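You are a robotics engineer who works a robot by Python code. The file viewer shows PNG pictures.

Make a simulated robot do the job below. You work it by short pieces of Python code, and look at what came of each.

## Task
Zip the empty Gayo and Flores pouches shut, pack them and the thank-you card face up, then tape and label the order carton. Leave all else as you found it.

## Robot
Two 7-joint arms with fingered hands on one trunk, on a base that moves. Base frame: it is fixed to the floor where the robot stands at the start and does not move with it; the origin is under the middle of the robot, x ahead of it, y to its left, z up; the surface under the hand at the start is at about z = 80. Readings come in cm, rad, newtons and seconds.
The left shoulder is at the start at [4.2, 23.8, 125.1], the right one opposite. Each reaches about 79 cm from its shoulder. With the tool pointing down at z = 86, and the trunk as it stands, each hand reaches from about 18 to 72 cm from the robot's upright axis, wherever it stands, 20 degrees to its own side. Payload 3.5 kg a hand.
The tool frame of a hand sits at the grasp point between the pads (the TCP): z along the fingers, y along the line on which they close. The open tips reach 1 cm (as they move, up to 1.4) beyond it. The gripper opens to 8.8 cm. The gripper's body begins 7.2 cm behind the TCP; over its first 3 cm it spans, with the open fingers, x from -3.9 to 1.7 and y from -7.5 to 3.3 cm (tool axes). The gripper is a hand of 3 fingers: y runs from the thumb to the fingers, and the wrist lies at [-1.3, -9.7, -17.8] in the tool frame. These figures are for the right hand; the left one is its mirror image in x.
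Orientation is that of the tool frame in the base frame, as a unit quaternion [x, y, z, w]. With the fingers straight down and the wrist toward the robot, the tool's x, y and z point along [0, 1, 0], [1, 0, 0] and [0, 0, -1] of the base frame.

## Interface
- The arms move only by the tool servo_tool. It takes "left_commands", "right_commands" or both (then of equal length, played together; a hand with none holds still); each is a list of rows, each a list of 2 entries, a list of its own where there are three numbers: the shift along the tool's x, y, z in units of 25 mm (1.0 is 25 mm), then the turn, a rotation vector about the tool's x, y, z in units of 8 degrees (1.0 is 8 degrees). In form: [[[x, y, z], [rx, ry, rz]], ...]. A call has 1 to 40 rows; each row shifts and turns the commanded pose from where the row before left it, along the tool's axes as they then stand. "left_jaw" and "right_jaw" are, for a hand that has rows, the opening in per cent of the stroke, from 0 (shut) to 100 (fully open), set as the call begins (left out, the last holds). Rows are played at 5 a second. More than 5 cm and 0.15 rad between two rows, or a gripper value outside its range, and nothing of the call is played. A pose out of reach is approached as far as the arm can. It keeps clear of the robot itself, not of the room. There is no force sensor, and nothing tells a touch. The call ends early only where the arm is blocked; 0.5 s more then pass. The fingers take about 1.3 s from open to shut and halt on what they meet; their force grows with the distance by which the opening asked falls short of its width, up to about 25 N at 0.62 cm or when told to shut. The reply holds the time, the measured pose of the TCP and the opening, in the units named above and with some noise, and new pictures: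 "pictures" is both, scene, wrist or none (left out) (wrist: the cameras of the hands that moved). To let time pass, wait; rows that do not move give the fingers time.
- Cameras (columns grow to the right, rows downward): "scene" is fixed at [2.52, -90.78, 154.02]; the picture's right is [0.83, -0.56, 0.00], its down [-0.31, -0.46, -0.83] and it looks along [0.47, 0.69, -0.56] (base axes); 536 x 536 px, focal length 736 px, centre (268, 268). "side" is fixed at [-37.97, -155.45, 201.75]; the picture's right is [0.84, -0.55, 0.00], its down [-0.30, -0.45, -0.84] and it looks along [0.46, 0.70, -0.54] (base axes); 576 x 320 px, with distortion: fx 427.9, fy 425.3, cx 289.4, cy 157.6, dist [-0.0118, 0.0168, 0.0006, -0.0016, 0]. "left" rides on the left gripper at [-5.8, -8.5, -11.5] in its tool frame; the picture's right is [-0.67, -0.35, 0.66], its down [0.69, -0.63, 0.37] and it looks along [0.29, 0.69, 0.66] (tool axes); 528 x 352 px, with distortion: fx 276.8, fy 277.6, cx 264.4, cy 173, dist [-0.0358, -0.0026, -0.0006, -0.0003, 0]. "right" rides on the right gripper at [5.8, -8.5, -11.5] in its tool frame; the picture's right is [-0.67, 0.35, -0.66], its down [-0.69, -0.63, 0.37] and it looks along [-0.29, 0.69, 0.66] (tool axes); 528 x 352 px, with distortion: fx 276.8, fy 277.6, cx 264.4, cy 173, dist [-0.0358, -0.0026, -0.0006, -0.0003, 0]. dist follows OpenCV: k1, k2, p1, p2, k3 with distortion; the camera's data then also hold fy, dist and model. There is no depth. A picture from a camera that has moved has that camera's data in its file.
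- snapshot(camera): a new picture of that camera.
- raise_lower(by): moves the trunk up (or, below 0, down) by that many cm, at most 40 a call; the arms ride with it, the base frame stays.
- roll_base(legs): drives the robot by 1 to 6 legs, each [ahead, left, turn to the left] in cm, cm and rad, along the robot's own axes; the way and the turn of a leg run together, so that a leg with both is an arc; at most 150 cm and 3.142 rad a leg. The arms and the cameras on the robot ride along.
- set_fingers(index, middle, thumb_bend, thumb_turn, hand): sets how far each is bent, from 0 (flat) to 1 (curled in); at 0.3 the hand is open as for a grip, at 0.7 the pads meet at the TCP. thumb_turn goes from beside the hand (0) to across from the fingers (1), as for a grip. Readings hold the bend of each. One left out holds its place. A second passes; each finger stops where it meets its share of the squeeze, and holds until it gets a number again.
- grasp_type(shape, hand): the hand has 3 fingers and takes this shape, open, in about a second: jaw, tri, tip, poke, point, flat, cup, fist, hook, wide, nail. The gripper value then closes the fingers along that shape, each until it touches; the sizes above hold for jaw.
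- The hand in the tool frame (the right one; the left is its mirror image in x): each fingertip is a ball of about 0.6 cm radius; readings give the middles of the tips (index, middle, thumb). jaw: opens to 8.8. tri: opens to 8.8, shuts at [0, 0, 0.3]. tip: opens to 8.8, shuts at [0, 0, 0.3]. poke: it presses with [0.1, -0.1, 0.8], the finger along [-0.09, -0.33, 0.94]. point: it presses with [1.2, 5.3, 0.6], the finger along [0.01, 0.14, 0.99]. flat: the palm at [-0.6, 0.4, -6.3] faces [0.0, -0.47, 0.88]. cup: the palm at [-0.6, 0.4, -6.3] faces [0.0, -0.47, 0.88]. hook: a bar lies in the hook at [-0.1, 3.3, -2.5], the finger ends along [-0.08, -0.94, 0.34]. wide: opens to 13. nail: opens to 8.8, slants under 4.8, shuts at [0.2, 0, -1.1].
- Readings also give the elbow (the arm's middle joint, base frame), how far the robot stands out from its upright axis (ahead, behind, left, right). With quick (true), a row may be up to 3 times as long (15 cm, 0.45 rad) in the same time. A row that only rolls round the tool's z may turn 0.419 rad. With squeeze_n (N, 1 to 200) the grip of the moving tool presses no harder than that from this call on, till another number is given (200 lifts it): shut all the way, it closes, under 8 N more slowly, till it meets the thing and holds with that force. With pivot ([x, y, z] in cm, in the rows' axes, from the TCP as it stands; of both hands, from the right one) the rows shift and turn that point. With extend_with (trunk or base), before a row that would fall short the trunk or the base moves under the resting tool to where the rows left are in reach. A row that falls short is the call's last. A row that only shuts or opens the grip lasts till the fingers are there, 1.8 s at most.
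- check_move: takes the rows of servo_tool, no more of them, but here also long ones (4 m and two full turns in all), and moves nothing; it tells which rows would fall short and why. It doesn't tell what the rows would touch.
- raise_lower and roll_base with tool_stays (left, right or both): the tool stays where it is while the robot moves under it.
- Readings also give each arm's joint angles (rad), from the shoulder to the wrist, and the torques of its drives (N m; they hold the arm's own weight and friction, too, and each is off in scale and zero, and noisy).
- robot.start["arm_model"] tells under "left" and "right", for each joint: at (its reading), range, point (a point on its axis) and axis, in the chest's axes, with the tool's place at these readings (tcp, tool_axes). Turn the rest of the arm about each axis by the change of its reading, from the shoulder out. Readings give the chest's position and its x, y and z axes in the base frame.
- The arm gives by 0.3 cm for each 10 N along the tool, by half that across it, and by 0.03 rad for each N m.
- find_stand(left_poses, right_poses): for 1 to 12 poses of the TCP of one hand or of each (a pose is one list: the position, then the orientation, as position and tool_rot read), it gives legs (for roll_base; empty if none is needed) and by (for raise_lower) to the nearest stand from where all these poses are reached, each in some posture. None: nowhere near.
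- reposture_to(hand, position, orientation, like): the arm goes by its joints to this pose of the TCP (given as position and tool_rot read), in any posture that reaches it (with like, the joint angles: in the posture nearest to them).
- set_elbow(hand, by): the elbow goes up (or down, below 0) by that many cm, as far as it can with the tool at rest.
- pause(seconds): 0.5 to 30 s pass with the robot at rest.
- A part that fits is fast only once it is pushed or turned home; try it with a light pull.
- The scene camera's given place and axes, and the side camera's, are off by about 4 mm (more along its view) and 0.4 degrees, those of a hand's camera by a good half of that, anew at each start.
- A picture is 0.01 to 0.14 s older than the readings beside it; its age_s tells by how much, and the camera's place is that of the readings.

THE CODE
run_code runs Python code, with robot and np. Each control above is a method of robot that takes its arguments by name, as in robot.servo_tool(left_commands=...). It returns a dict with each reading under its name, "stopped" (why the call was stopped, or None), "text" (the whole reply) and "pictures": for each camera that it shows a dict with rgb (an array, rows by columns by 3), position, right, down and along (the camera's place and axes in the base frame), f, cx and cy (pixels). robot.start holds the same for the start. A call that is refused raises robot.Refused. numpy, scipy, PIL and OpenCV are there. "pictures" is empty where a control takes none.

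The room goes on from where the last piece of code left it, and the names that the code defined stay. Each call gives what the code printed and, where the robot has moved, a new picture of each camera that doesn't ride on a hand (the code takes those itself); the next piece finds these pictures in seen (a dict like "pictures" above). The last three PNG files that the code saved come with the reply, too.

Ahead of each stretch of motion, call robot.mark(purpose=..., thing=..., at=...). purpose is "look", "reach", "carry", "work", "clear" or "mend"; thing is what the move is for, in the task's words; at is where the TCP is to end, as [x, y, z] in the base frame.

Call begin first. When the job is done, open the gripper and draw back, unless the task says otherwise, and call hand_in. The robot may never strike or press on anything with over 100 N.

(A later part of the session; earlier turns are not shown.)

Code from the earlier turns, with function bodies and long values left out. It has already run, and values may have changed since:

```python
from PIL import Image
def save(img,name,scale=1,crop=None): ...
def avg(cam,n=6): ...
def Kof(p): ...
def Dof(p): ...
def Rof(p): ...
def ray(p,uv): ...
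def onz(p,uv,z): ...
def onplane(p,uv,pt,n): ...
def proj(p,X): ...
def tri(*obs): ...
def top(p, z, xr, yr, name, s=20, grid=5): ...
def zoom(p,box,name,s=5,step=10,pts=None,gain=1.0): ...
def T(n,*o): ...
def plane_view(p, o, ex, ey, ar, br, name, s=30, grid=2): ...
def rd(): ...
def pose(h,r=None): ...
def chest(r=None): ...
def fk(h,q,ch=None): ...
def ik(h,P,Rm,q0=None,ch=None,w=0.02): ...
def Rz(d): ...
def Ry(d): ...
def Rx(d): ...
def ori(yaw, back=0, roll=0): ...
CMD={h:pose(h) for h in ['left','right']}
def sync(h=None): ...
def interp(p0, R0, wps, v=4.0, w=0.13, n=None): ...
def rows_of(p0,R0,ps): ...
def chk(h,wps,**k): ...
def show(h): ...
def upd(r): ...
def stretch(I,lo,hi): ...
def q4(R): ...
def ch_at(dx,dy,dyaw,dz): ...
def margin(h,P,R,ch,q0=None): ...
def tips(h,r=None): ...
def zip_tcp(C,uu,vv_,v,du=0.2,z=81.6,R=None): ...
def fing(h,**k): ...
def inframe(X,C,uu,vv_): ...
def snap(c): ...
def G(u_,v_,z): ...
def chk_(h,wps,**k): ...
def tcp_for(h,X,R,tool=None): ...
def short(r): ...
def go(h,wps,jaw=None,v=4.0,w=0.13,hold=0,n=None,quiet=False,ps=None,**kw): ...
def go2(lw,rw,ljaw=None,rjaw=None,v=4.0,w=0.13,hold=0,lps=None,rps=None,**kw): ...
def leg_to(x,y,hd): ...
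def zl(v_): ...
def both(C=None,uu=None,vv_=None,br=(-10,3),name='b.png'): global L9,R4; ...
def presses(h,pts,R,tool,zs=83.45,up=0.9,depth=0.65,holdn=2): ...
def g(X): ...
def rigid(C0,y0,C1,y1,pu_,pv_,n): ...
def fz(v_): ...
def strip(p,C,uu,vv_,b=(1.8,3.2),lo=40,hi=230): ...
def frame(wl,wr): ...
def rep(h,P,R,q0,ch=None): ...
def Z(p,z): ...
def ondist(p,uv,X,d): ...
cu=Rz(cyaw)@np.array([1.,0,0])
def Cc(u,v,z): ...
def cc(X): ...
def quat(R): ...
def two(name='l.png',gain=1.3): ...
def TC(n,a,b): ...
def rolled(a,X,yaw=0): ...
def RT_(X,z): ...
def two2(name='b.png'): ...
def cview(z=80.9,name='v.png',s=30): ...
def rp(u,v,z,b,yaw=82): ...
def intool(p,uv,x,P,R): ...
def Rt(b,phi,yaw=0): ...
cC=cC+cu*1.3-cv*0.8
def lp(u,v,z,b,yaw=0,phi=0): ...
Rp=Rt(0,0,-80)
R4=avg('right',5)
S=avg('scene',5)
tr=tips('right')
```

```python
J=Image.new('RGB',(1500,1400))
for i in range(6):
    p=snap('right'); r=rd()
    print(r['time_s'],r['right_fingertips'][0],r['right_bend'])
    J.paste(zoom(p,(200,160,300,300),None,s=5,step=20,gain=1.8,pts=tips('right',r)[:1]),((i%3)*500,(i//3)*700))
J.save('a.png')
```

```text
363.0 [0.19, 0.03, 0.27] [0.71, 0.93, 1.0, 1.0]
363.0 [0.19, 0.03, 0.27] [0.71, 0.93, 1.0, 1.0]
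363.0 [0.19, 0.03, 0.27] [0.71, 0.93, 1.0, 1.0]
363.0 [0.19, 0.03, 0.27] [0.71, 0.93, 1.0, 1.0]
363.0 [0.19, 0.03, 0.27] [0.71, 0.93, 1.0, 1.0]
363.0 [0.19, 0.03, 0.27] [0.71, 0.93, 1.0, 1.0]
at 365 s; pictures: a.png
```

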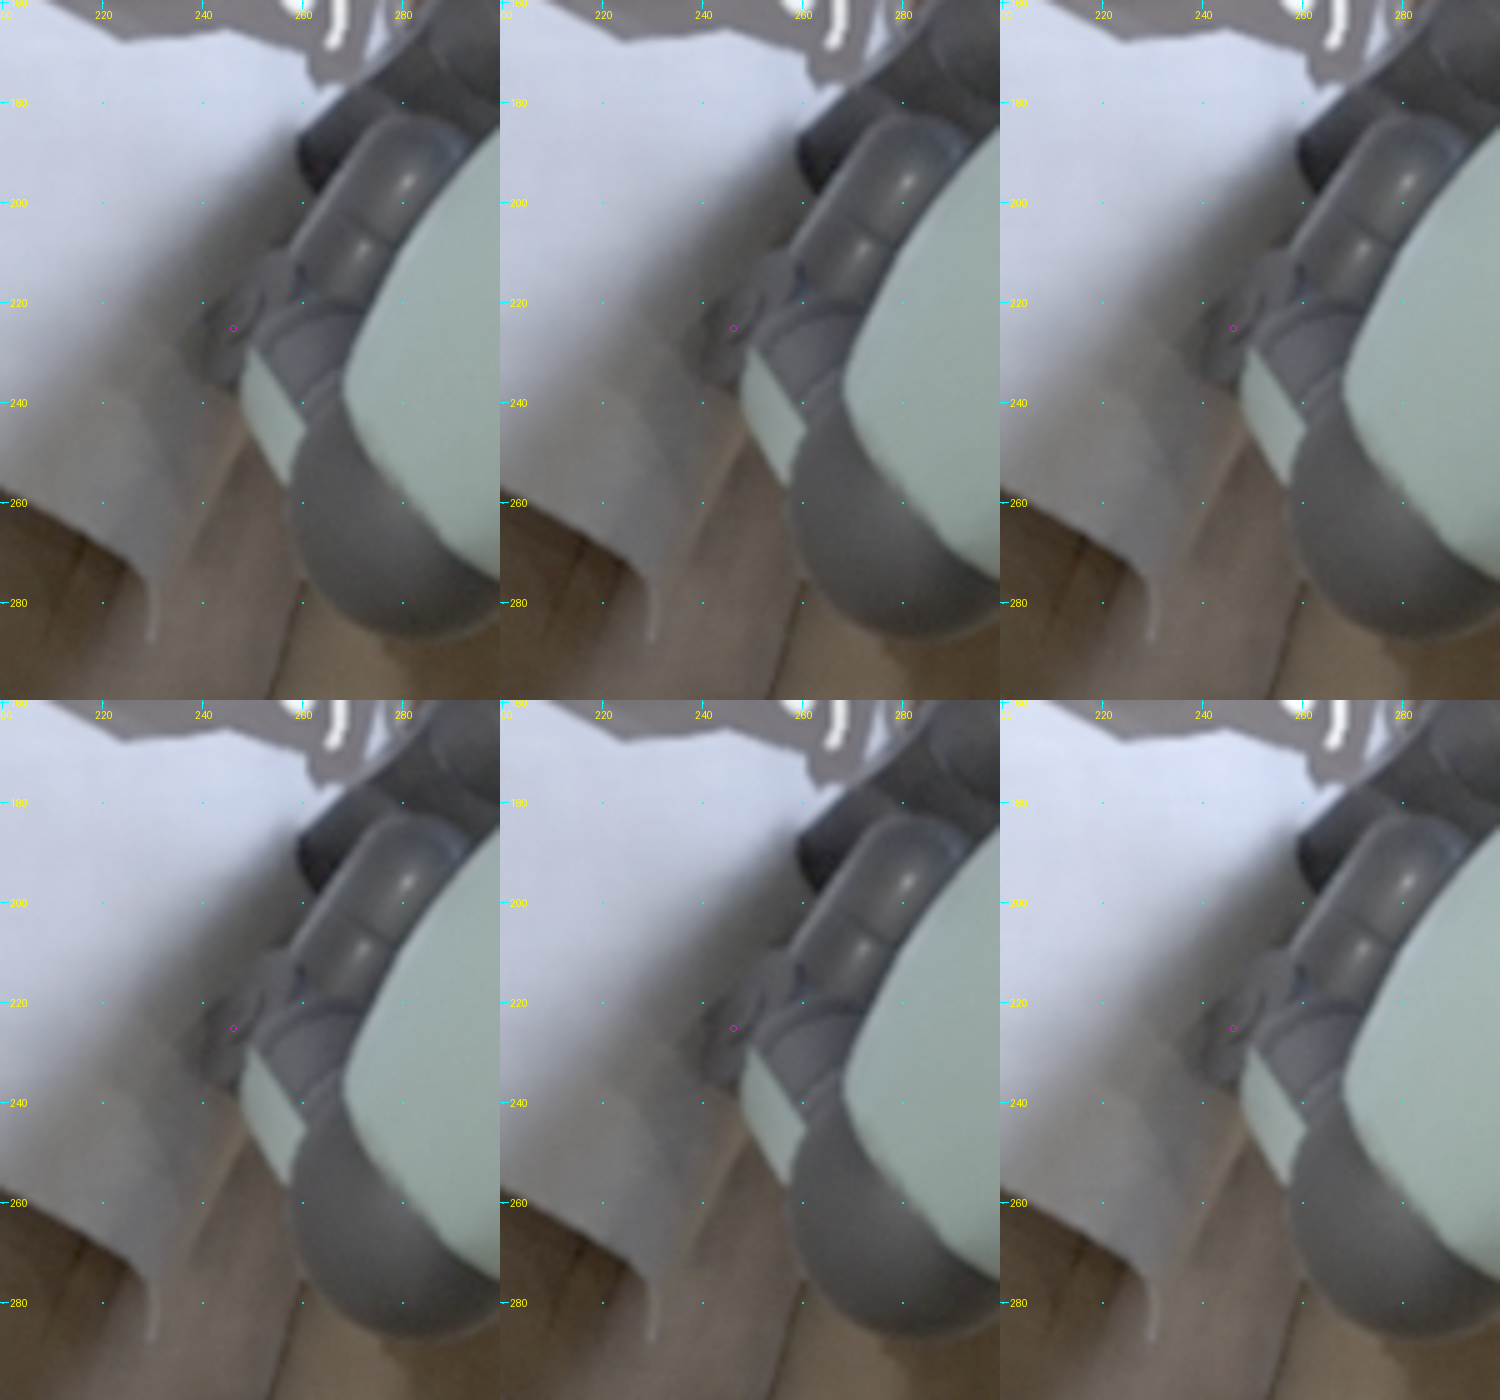

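```python
pR,RR=CMD['right']
robot.mark(purpose='mend',thing='Flores pouch',at=list(map(float,pR+1.8*cu)))
go2([(Cc(-4.6,0,81.35),Rp,0.3)],[(pR+0.05*cu,RR,0.05),(pR+1.8*cu-[0,0,0.15],RR,0.4)],hold=1)
print(cc(tips('right')[0]))
L9=snap('left'); R4=snap('right')
zoom(R4,(0,0,400,352),'a.png',s=3,step=20,pts=tips('right')[:1],gain=1.6)
```

```text
left t 366.7 pos [ 46.39 -18.48  81.7 ] err [-0.08  0.18  0.35] rot err deg [-0.69  0.1   0.34] w 7.46 bend [0.37, 0.37, 0.35, 0.98] tips [[-0.47, 4.31, 0.28], [0.89, 4.25, 0.28], [0.03, -4.32, 0.37]] 
  q [0.941, 0.274, -1.14, 1.611, 1.25, -1.159, 0.206] tq [7.2, 0.22, 0.4, 1.98, 0.68, -0.73, -0.03] elbow [41.17, 19.35, 99.32] stopped None
right t 366.7 pos [ 57.05 -25.48  81.53] err [-0.08  0.11 -0.09] rot err deg [ 0.2  -0.7   0.15] w 0.01 bend [0.75, 0.93, 1.0, 1.0] tips [[0.29, -0.84, -0.08], [-0.8, -0.35, -3.99], [0.55, -0.33, -3.36]] 
  q [0.661, 0.775, -0.628, 1.569, 1.74, -1.389, -0.422] tq [11.38, 3.98, 8.96, 2.2, -0.64, 0.66, 0.17] elbow [29.99, -46.95, 100.84] stopped None
[ 6.39 -6.12 81.66]
at 367 s; pictures: scene, side, a.png
```

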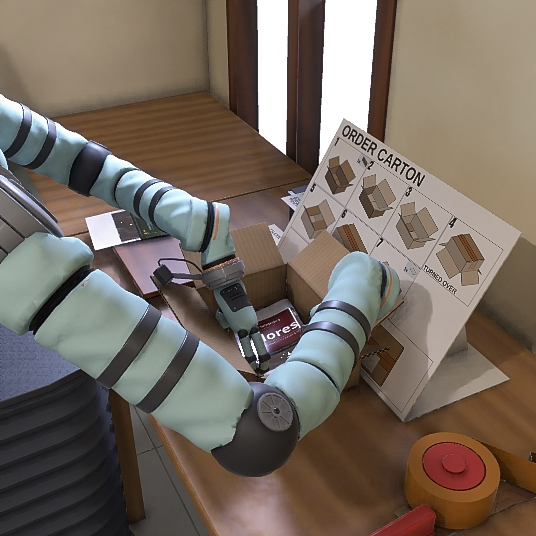

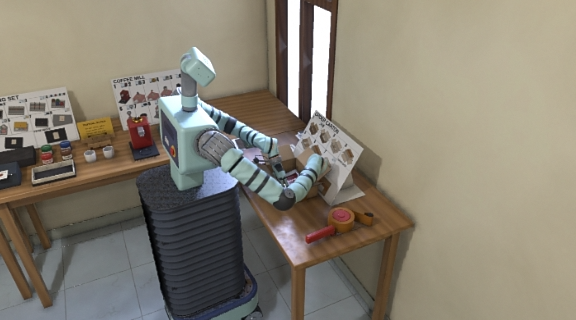

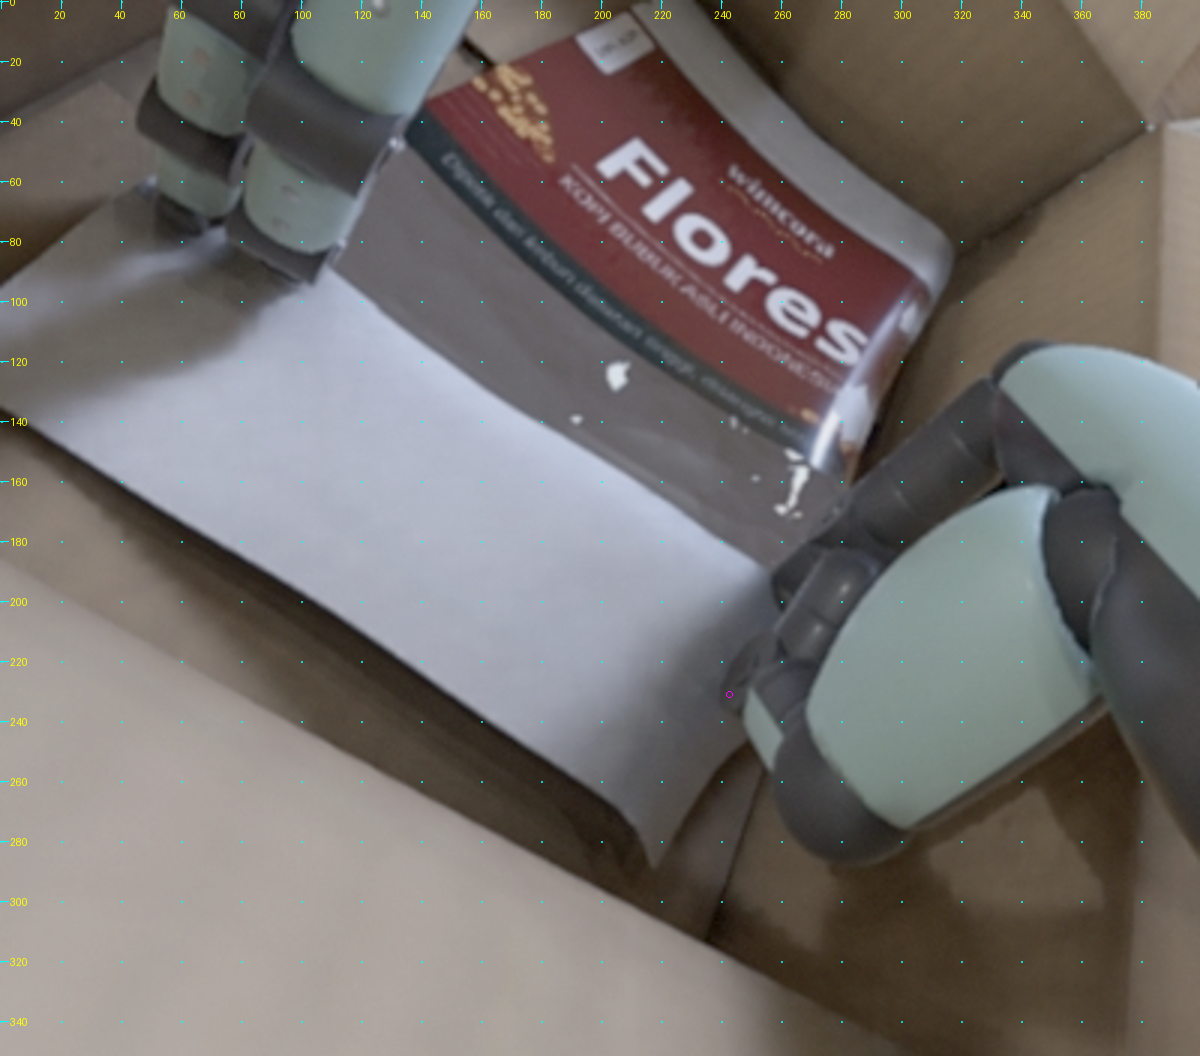

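```python
pR,RR=CMD['right']
robot.mark(purpose='mend',thing='Flores pouch',at=list(map(float,pR+[0,0,3.2])))
go('right',[(pR+[0,0,3.2],RR,0.8)],hold=1)
print(cc(tips('right')[0]))
L9=snap('left'); R4=snap('right')
zoom(R4,(0,0,400,352),'a.png',s=3,step=20,pts=tips('right')[:1],gain=1.6)
```

```text
right t 368.6 pos [ 57.15 -25.46  84.69] err [ 0.02  0.13 -0.13] rot err deg [ 0.03 -0.22 -0.09] w 0.01 bend [0.74, 0.92, 1.0, 1.0] tips [[0.29, -0.66, -0.07], [-0.72, -0.32, -3.92], [0.32, -0.31, -3.61]] 
  q [0.705, 0.824, -0.628, 1.628, 1.798, -1.436, -0.339] tq [11.71, 4.13, 9.69, 2.76, -0.17, 0.58, 0.03] elbow [30.62, -48.08, 102.29] stopped None
[ 6.51 -5.91 84.8 ]
at 369 s; pictures: scene, side, a.png
```

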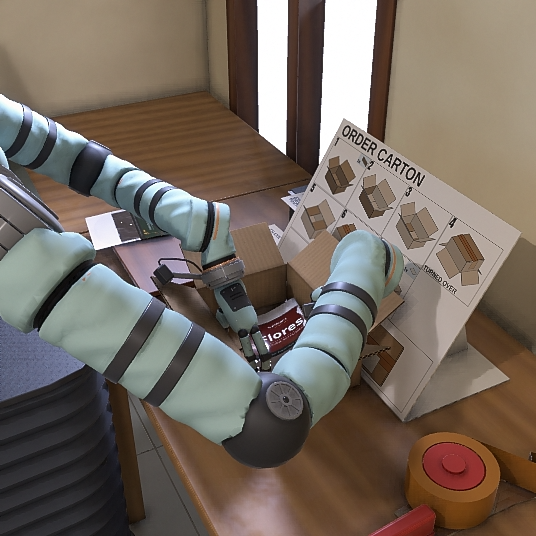

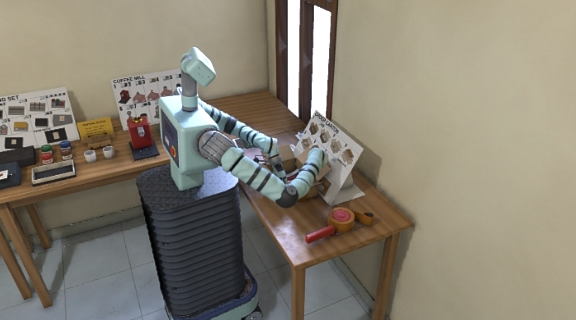

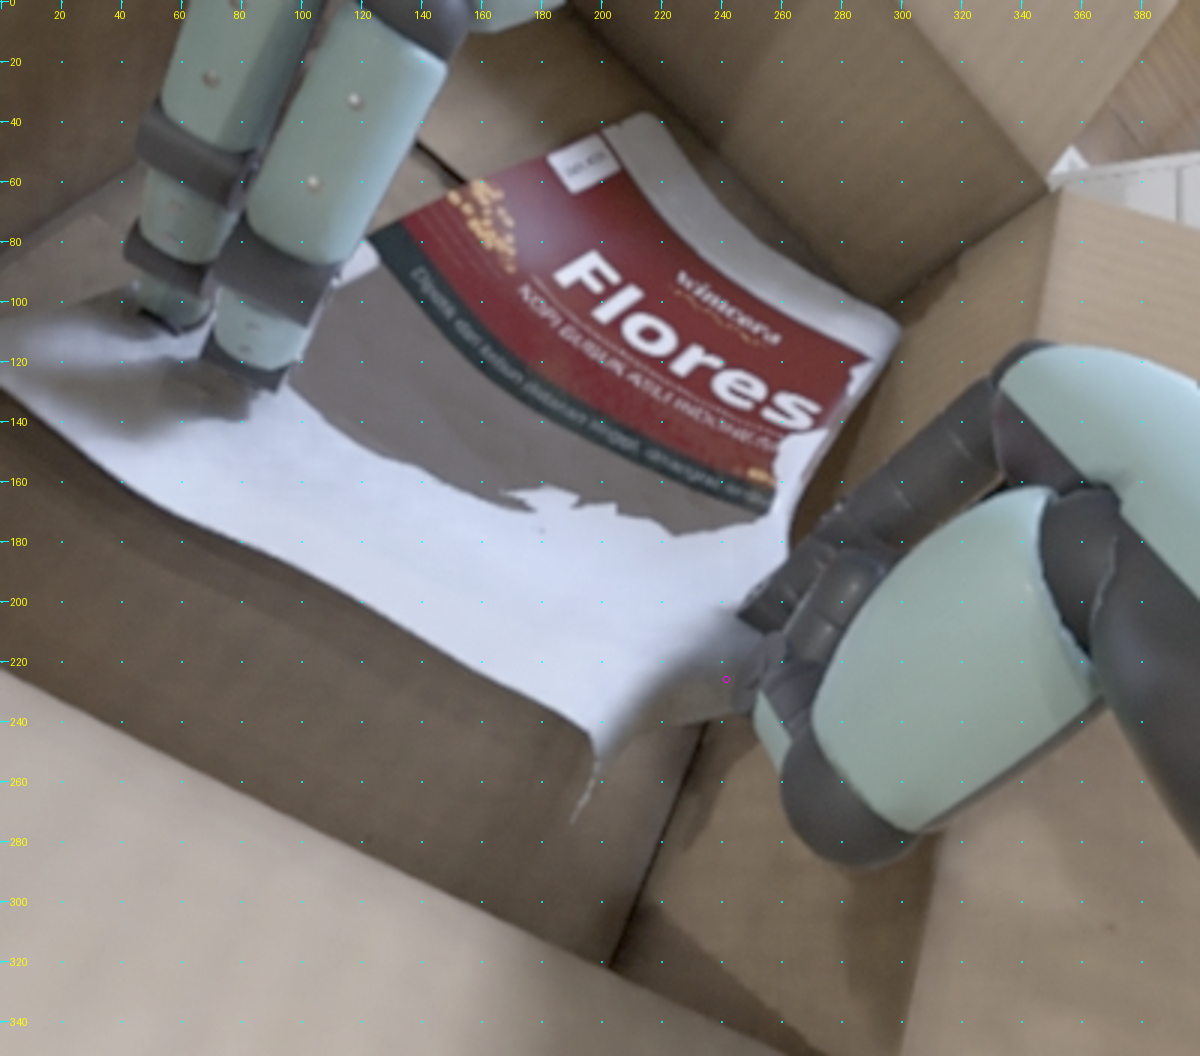

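```python
for n,uv in [('near-top',(215,37)),('label top near',(200,44)),('band near',(126,78)),('edge at idx',(45,93)),('far-top ridge',(299,108)),('far-bottom',(190,273)),('bottom ridge',(197,245)),('bottom edge',(0,128))]:
    print(n,[np.round(cc(onz(R4,uv,z)),1) for z in (80.8,81.5,82.5,84)])
print([np.round(cc(t),1) for t in tips('left')])
zoom(R4,(170,150,310,290),'a.png',s=8,step=20,pts=tips('right')[:1],gain=1.4)
S=avg('scene',3); zoom(S,(170,220,420,420),'c.png',s=5,step=10,gain=1.3)
```

```text
near-top [array([-0.8, 10. , 80.8]), array([-0.8,  9.1, 81.5]), array([-0.7,  7.7, 82.5]), array([-0.6,  5.6, 84. ])]
label top near [array([-1.3,  7.9, 80.8]), array([-1.2,  7. , 81.5]), array([-1.2,  5.7, 82.5]), array([-1. ,  3.8, 84. ])]
band near [array([-3.1,  0.2, 80.8]), array([-3. , -0.3, 81.5]), array([-2.8, -1.1, 82.5]), array([-2.5, -2.3, 84. ])]
edge at idx [array([-5.3, -4. , 80.8]), array([-5. , -4.3, 81.5]), array([-4.7, -4.8, 82.5]), array([-4.2, -5.6, 84. ])]
far-top ridge [array([ 9.9, 11.4, 80.8]), array([ 9.4, 10.4, 81.5]), array([ 8.8,  8.9, 82.5]), array([ 7.9,  6.7, 84. ])]
far-bottom [array([ 6.6, -8.2, 80.8]), array([ 6.3, -8.4, 81.5]), array([ 5.9, -8.7, 82.5]), array([ 5.3, -9.1, 84. ])]
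bottom ridge [array([ 6.2, -6.6, 80.8]), array([ 5.9, -6.8, 81.5]), array([ 5.6, -7.2, 82.5]), array([ 5. , -7.7, 84. ])]
bottom edge [array([-5.3, -6.8, 80.8]), array([-5. , -7. , 81.5]), array([-4.7, -7.4, 82.5]), array([-4.2, -7.9, 84. ])]
[array([-4.3, -4.2, 81.4]), array([-2.9, -4. , 81.4]), array([-5.4,  4.5, 81.3])]
at 372 s; pictures: a.png, c.png
```

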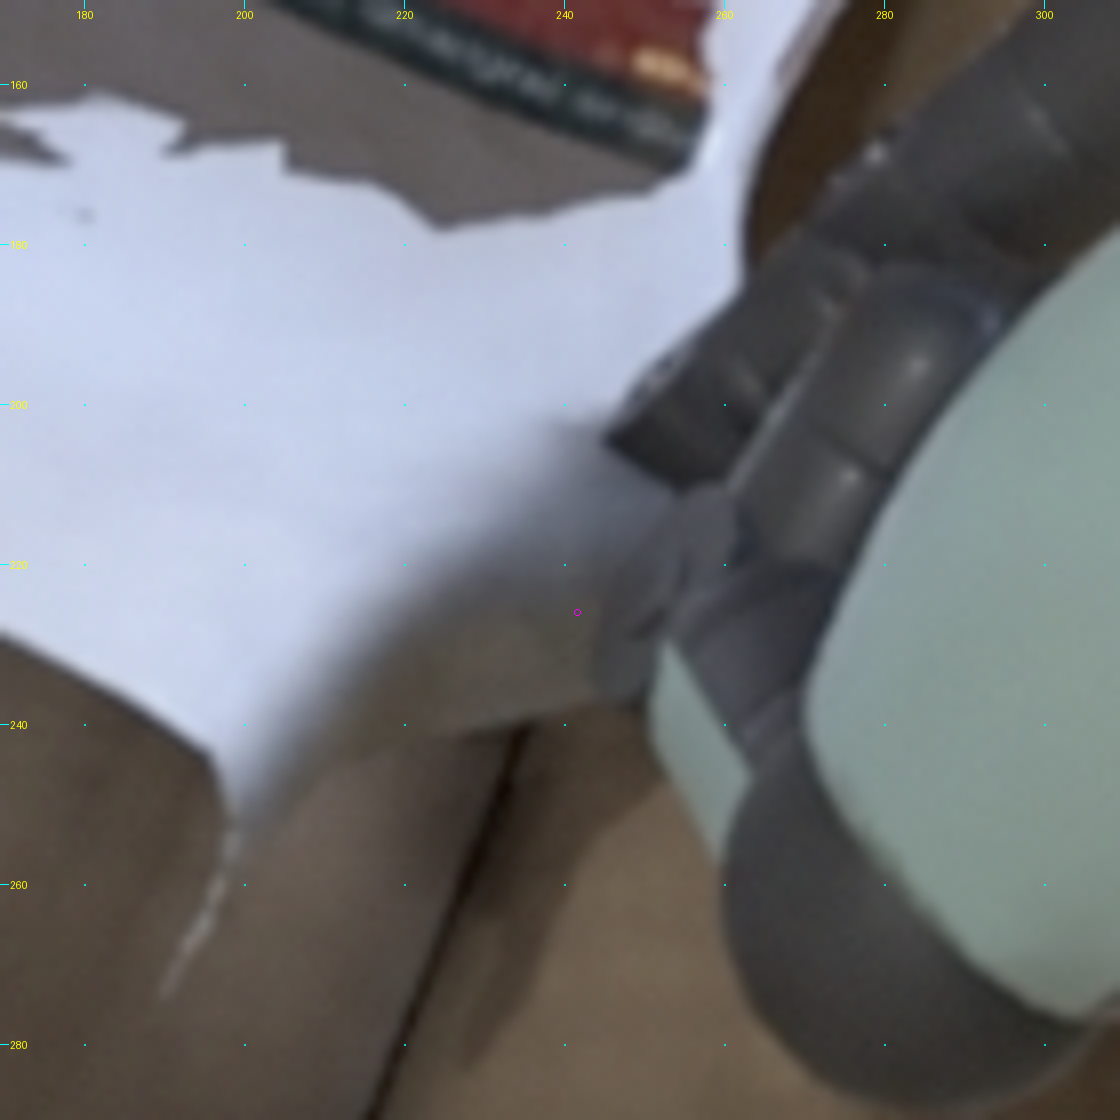

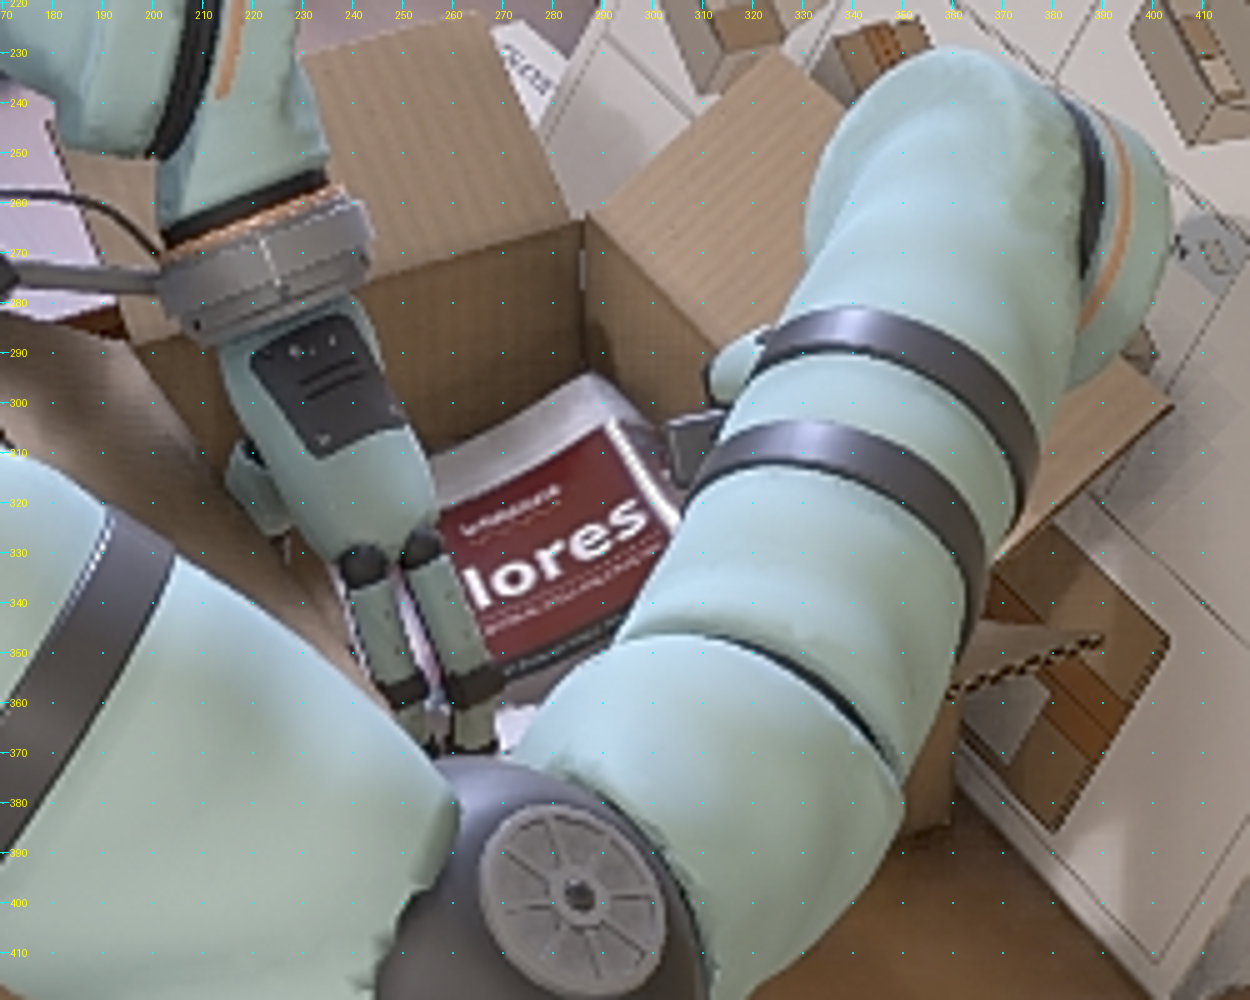

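```python
print('far-left top',cc(onz(R4,(348,62),88)),cc(onz(S,(286,263),87.45)), cc(tri((R4,(348,62)),(S,(286,263)))[0]))
for uv in [(203,322),(233,241),(0,84),(45,57),(31,71),(140,46),(152,58)]: print(uv,cc(onz(R4,uv,80.7)))
for uv in [(0,222),(203,322),(260,350)]: print('right wall top',uv,cc(onz(R4,uv,88)))
L9=snap('left'); cview()
two()
```

```text
far-left top [ 8.56 10.7  88.  ] [ 9.31 11.17 87.45] [ 8.42  9.85 88.39]
(203, 322) [  8.63 -10.25  80.7 ]
(233, 241) [ 8.48 -5.04 80.7 ]
(0, 84) [-6.84 -4.93 80.7 ]
(45, 57) [-6.71 -2.1  80.7 ]
(31, 71) [-6.53 -3.33 80.7 ]
(140, 46) [-4.06  3.29 80.7 ]
(152, 58) [-2.98  3.15 80.7 ]
right wall top (0, 222) [ -1.3 -11.2  88. ]
right wall top (203, 322) [  4.79 -11.18  88.  ]
right wall top (260, 350) [  7.31 -11.23  88.  ]
at 374 s; pictures: v.png, l.png
```

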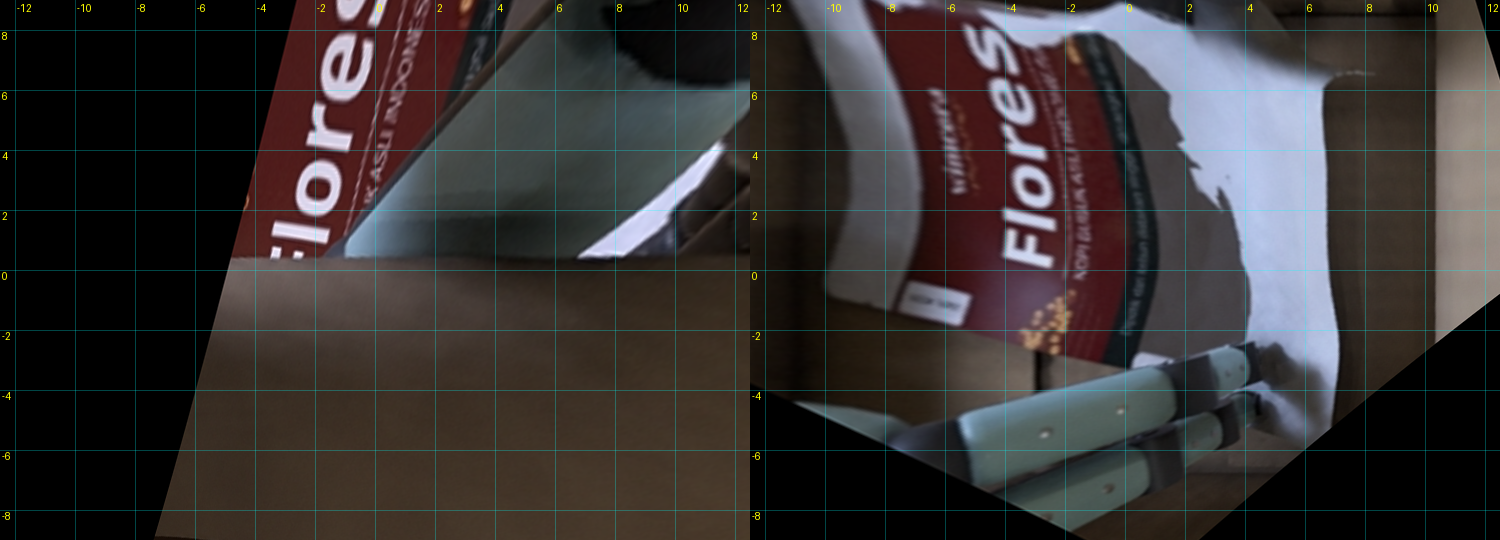

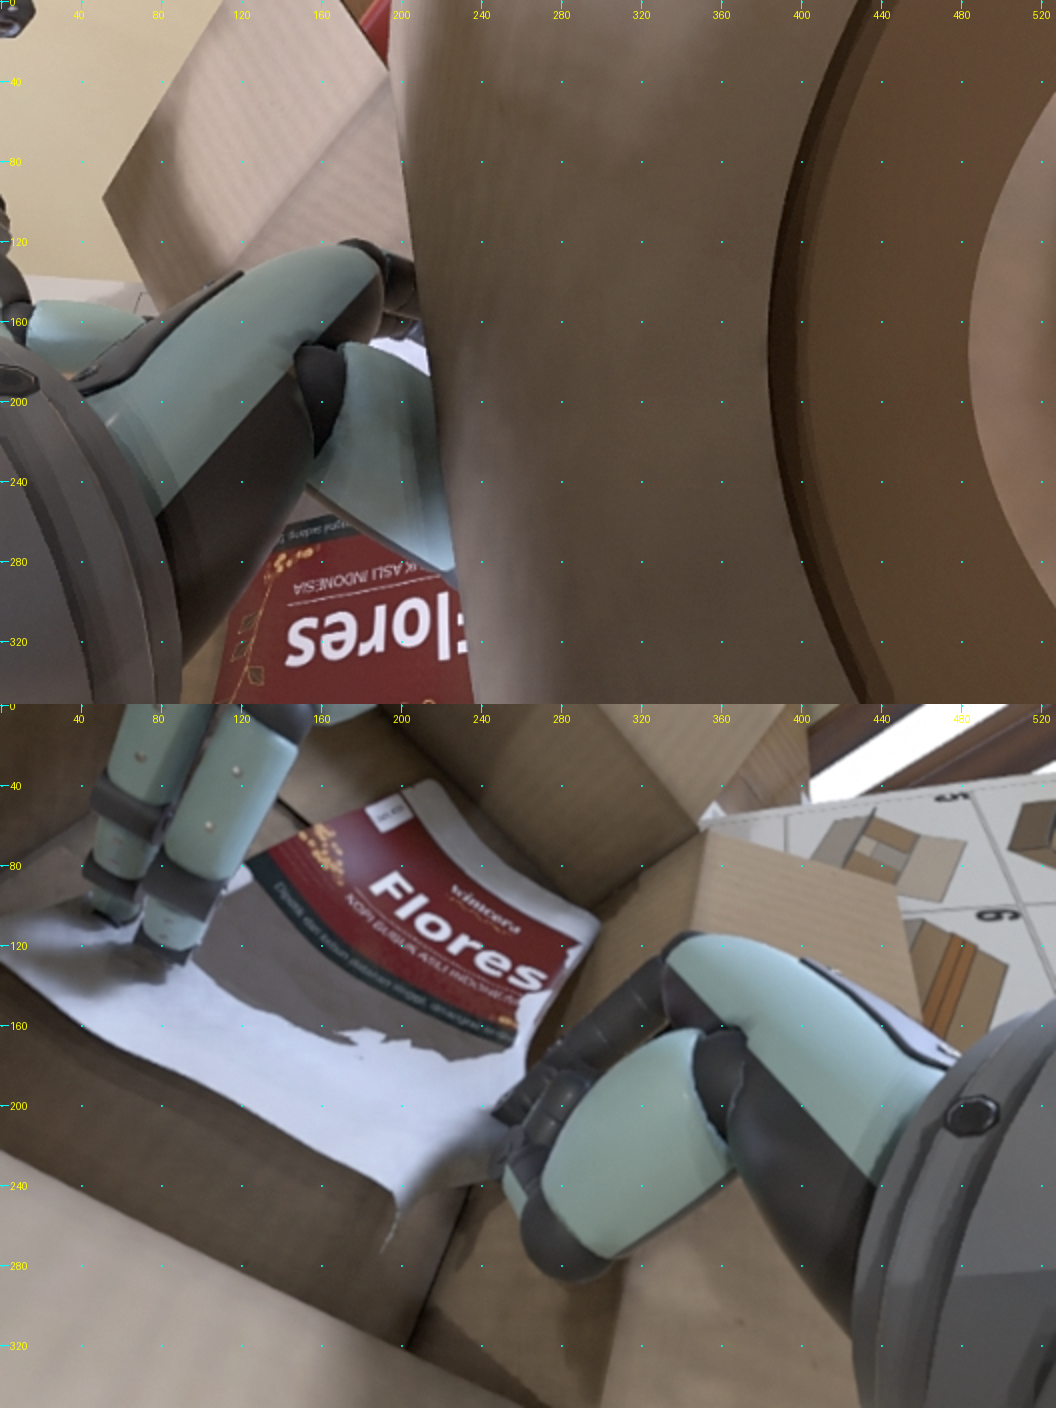

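```python
p_old=CMD['left'][0].copy()
cC=np.array(cC,float); print(cC)
cC=cC+0.85*np.array(cu)[:len(cC)]
print(cC,Cc(0,0,80))
Rp2=Rt(3,0,-100)
wp=[(p_old+[0,0,1.6],Rp,0.8),(Cc(-2.2,-0.3,83.6),Rp2,1.2),(Cc(-1.9,-0.3,82.0),Rp2,0.8),(Cc(-1.9,-0.3,80.65),Rp2,0.45)]
print(chk_('left',wp), rep('left',wp[-1][0],Rp2,np.array(rd()['left_joint angles']))[1])
robot.mark(purpose='mend',thing='Flores pouch',at=list(map(float,wp[-1][0])))
go('left',wp)
print([np.round(cc(t),2) for t in tips('left')])
L9=snap('left'); R4=snap('right'); two()
```

```text
[ 51.03 -19.28   0.  ]
[ 51.87 -19.39   0.  ] [ 51.87 -19.39  80.  ]
every row is in reach e 0.0 q [ 1.03  0.13 -1.04  1.23  1.62 -1.31 -0.39] marg 0.53 elbow [ 42.  15. 101.] wrist [ 54. -11.  99.]
left t 378.7 pos [ 49.83 -19.6   81.73] err [-0.12 -0.16  1.08] rot err deg [-1.74  0.63 -0.13] w 7.37 bend [0.34, 0.38, 0.36, 0.98] tips [[-0.56, 4.7, 0.2], [0.93, 4.18, 0.21], [0.03, -4.32, 0.37]] 
  q [1.072, 0.173, -1.1, 1.269, 1.679, -1.244, -0.391] tq [3.54, 3.99, -3.72, -2.66, -1.98, -2.14, -0.06] elbow [42.92, 15.37, 102.16] stopped None
[array([-3.37, -5.  , 81.44]), array([-1.81, -4.75, 81.44]), array([-1.2 ,  3.78, 81.45])]
at 379 s; pictures: scene, side, l.png
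```

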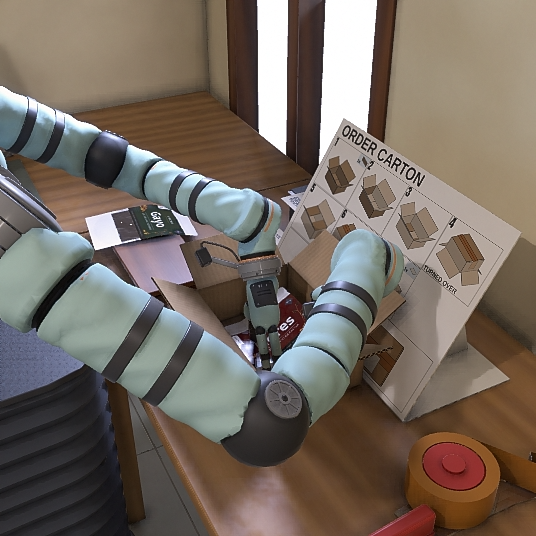

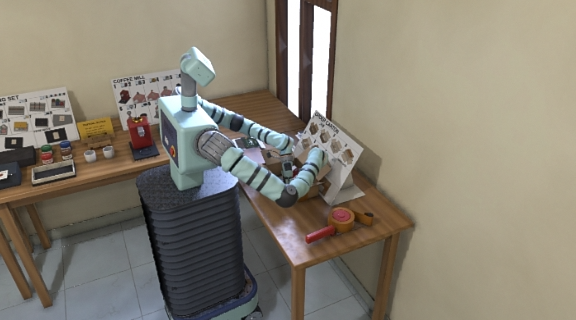

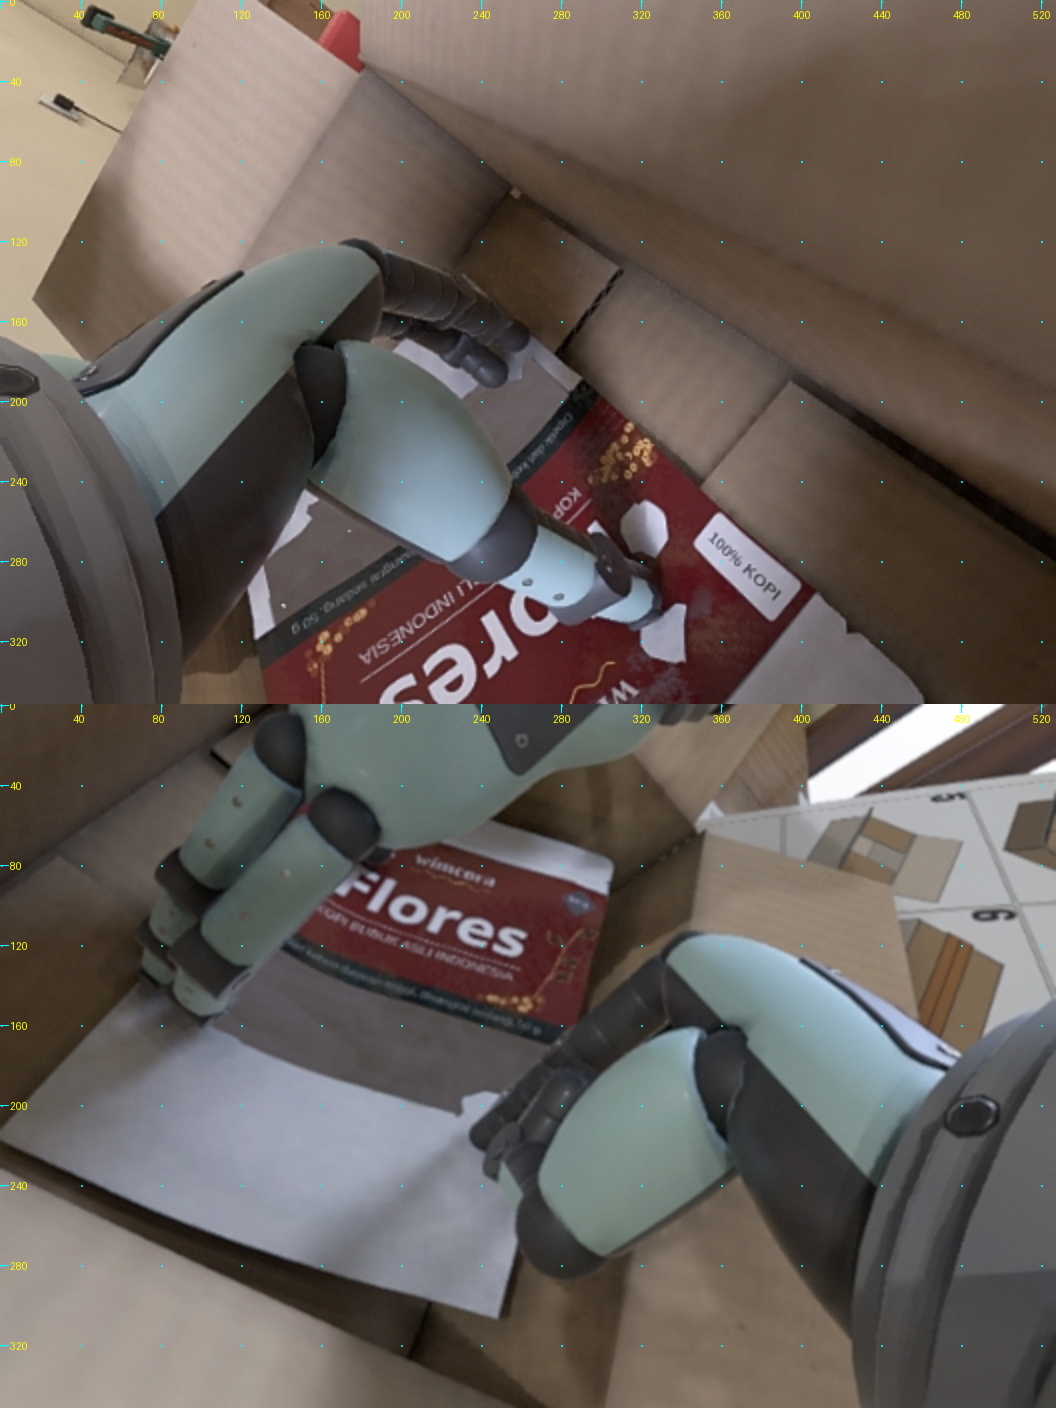

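```python
r=upd(robot.servo_tool(right_commands=rows_of(*CMD['right'],[(CMD['right'][0]+[0,0,0.8]-0.2*cu,CMD['right'][1]),(CMD['right'][0]+[0,0,1.6]-0.4*cu,CMD['right'][1]),(CMD['right'][0]+[0,0,2.4]-0.5*cu,CMD['right'][1])])))
CMD['right']=(CMD['right'][0]+[0,0,2.4]-0.5*cu,CMD['right'][1]); show('right'); print(cc(tips('right')[0]))
L9=snap('left'); R4=snap('right'); two()
```

```text
right t 383.3 pos [ 56.83 -25.7   87.29] err [ 0.19 -0.18  0.07] rot err deg [ 0.14 -0.25 -0.33] w 0.01 bend [0.71, 0.93, 1.0, 1.0] tips [[0.2, 0.04, 0.29], [-0.8, -0.28, -3.89], [0.5, -0.26, -3.48]] 
  q [0.728, 0.869, -0.623, 1.686, 1.843, -1.464, -0.276] tq [10.01, 3.77, 7.56, 3.15, 0.24, 0.26, 0.04] elbow [30.86, -48.95, 103.94] stopped None
[ 5.57 -5.54 87.  ]
at 384 s; pictures: scene, side, l.png
```

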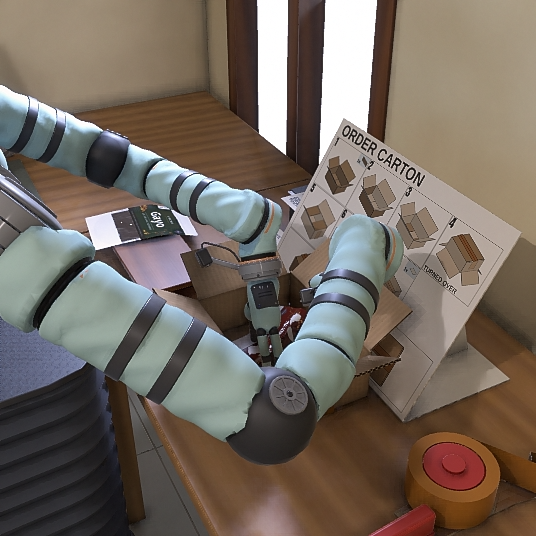

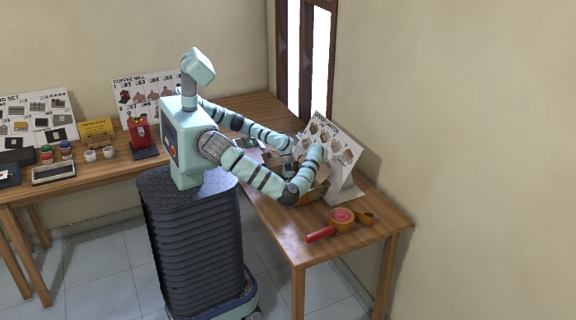

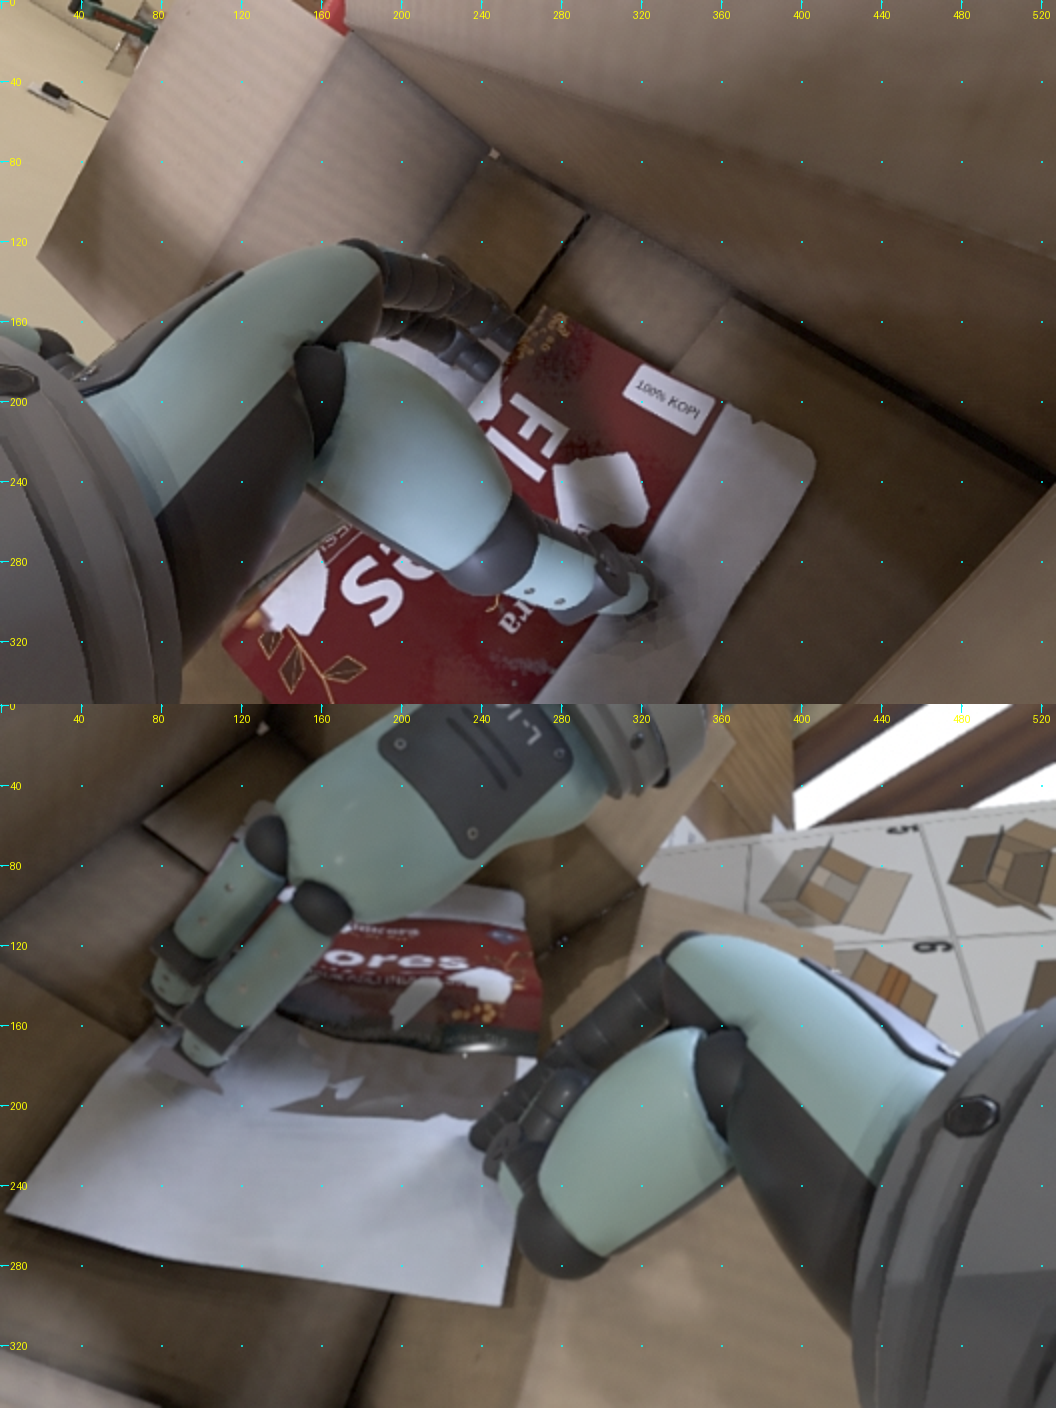

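```python
robot.mark(purpose='mend',thing='Flores pouch',at=list(map(float,CMD['left'][0]+[0,0,3.3])))
go('left',[(CMD['left'][0]+[0,0,1.2],Rt(1,0,-100),1.2),(CMD['left'][0]+[0,0,3.3],Rt(1,0,-100),1.1)])
print([np.round(cc(t),2) for t in tips('left')]); show('right')
L9=snap('left'); R4=snap('right'); two()
S=avg('scene',3); zoom(S,(130,200,430,430),'c.png',s=4,step=20,gain=1.3)
```

```text
left t 384.7 pos [ 49.76 -19.32  83.93] err [-0.19  0.12 -0.02] rot err deg [0.42 0.2  0.21] w 7.42 bend [0.36, 0.36, 0.37, 0.98] tips [[-0.49, 4.27, 0.39], [0.94, 4.31, 0.34], [0.01, -4.28, 0.29]] 
  q [1.101, 0.209, -1.094, 1.349, 1.698, -1.279, -0.311] tq [12.07, 0.47, 4.69, 2.89, 0.2, 0.28, 0.04] elbow [43.41, 16.25, 103.01] stopped None
[array([-3.31, -4.32, 83.44]), array([-1.91, -4.61, 83.48]), array([-1.36,  4.01, 83.74])]
right t 384.7 pos [ 56.9  -25.64  87.36] err [ 0.26 -0.12  0.14] rot err deg [ 0.14 -0.25 -0.33] w 0.01 bend [0.71, 0.93, 1.0, 1.0] tips [[0.19, -0.08, 0.24], [-0.8, -0.28, -3.89], [0.5, -0.26, -3.48]] 
  q [0.728, 0.871, -0.621, 1.691, 1.843, -1.464, -0.274] tq [9.78, 3.64, 7.07, 3.13, 0.33, 0.19, 0.04] elbow [30.97, -49.02, 103.99] stopped None
at 385 s; pictures: scene, side, l.png, c.png
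```

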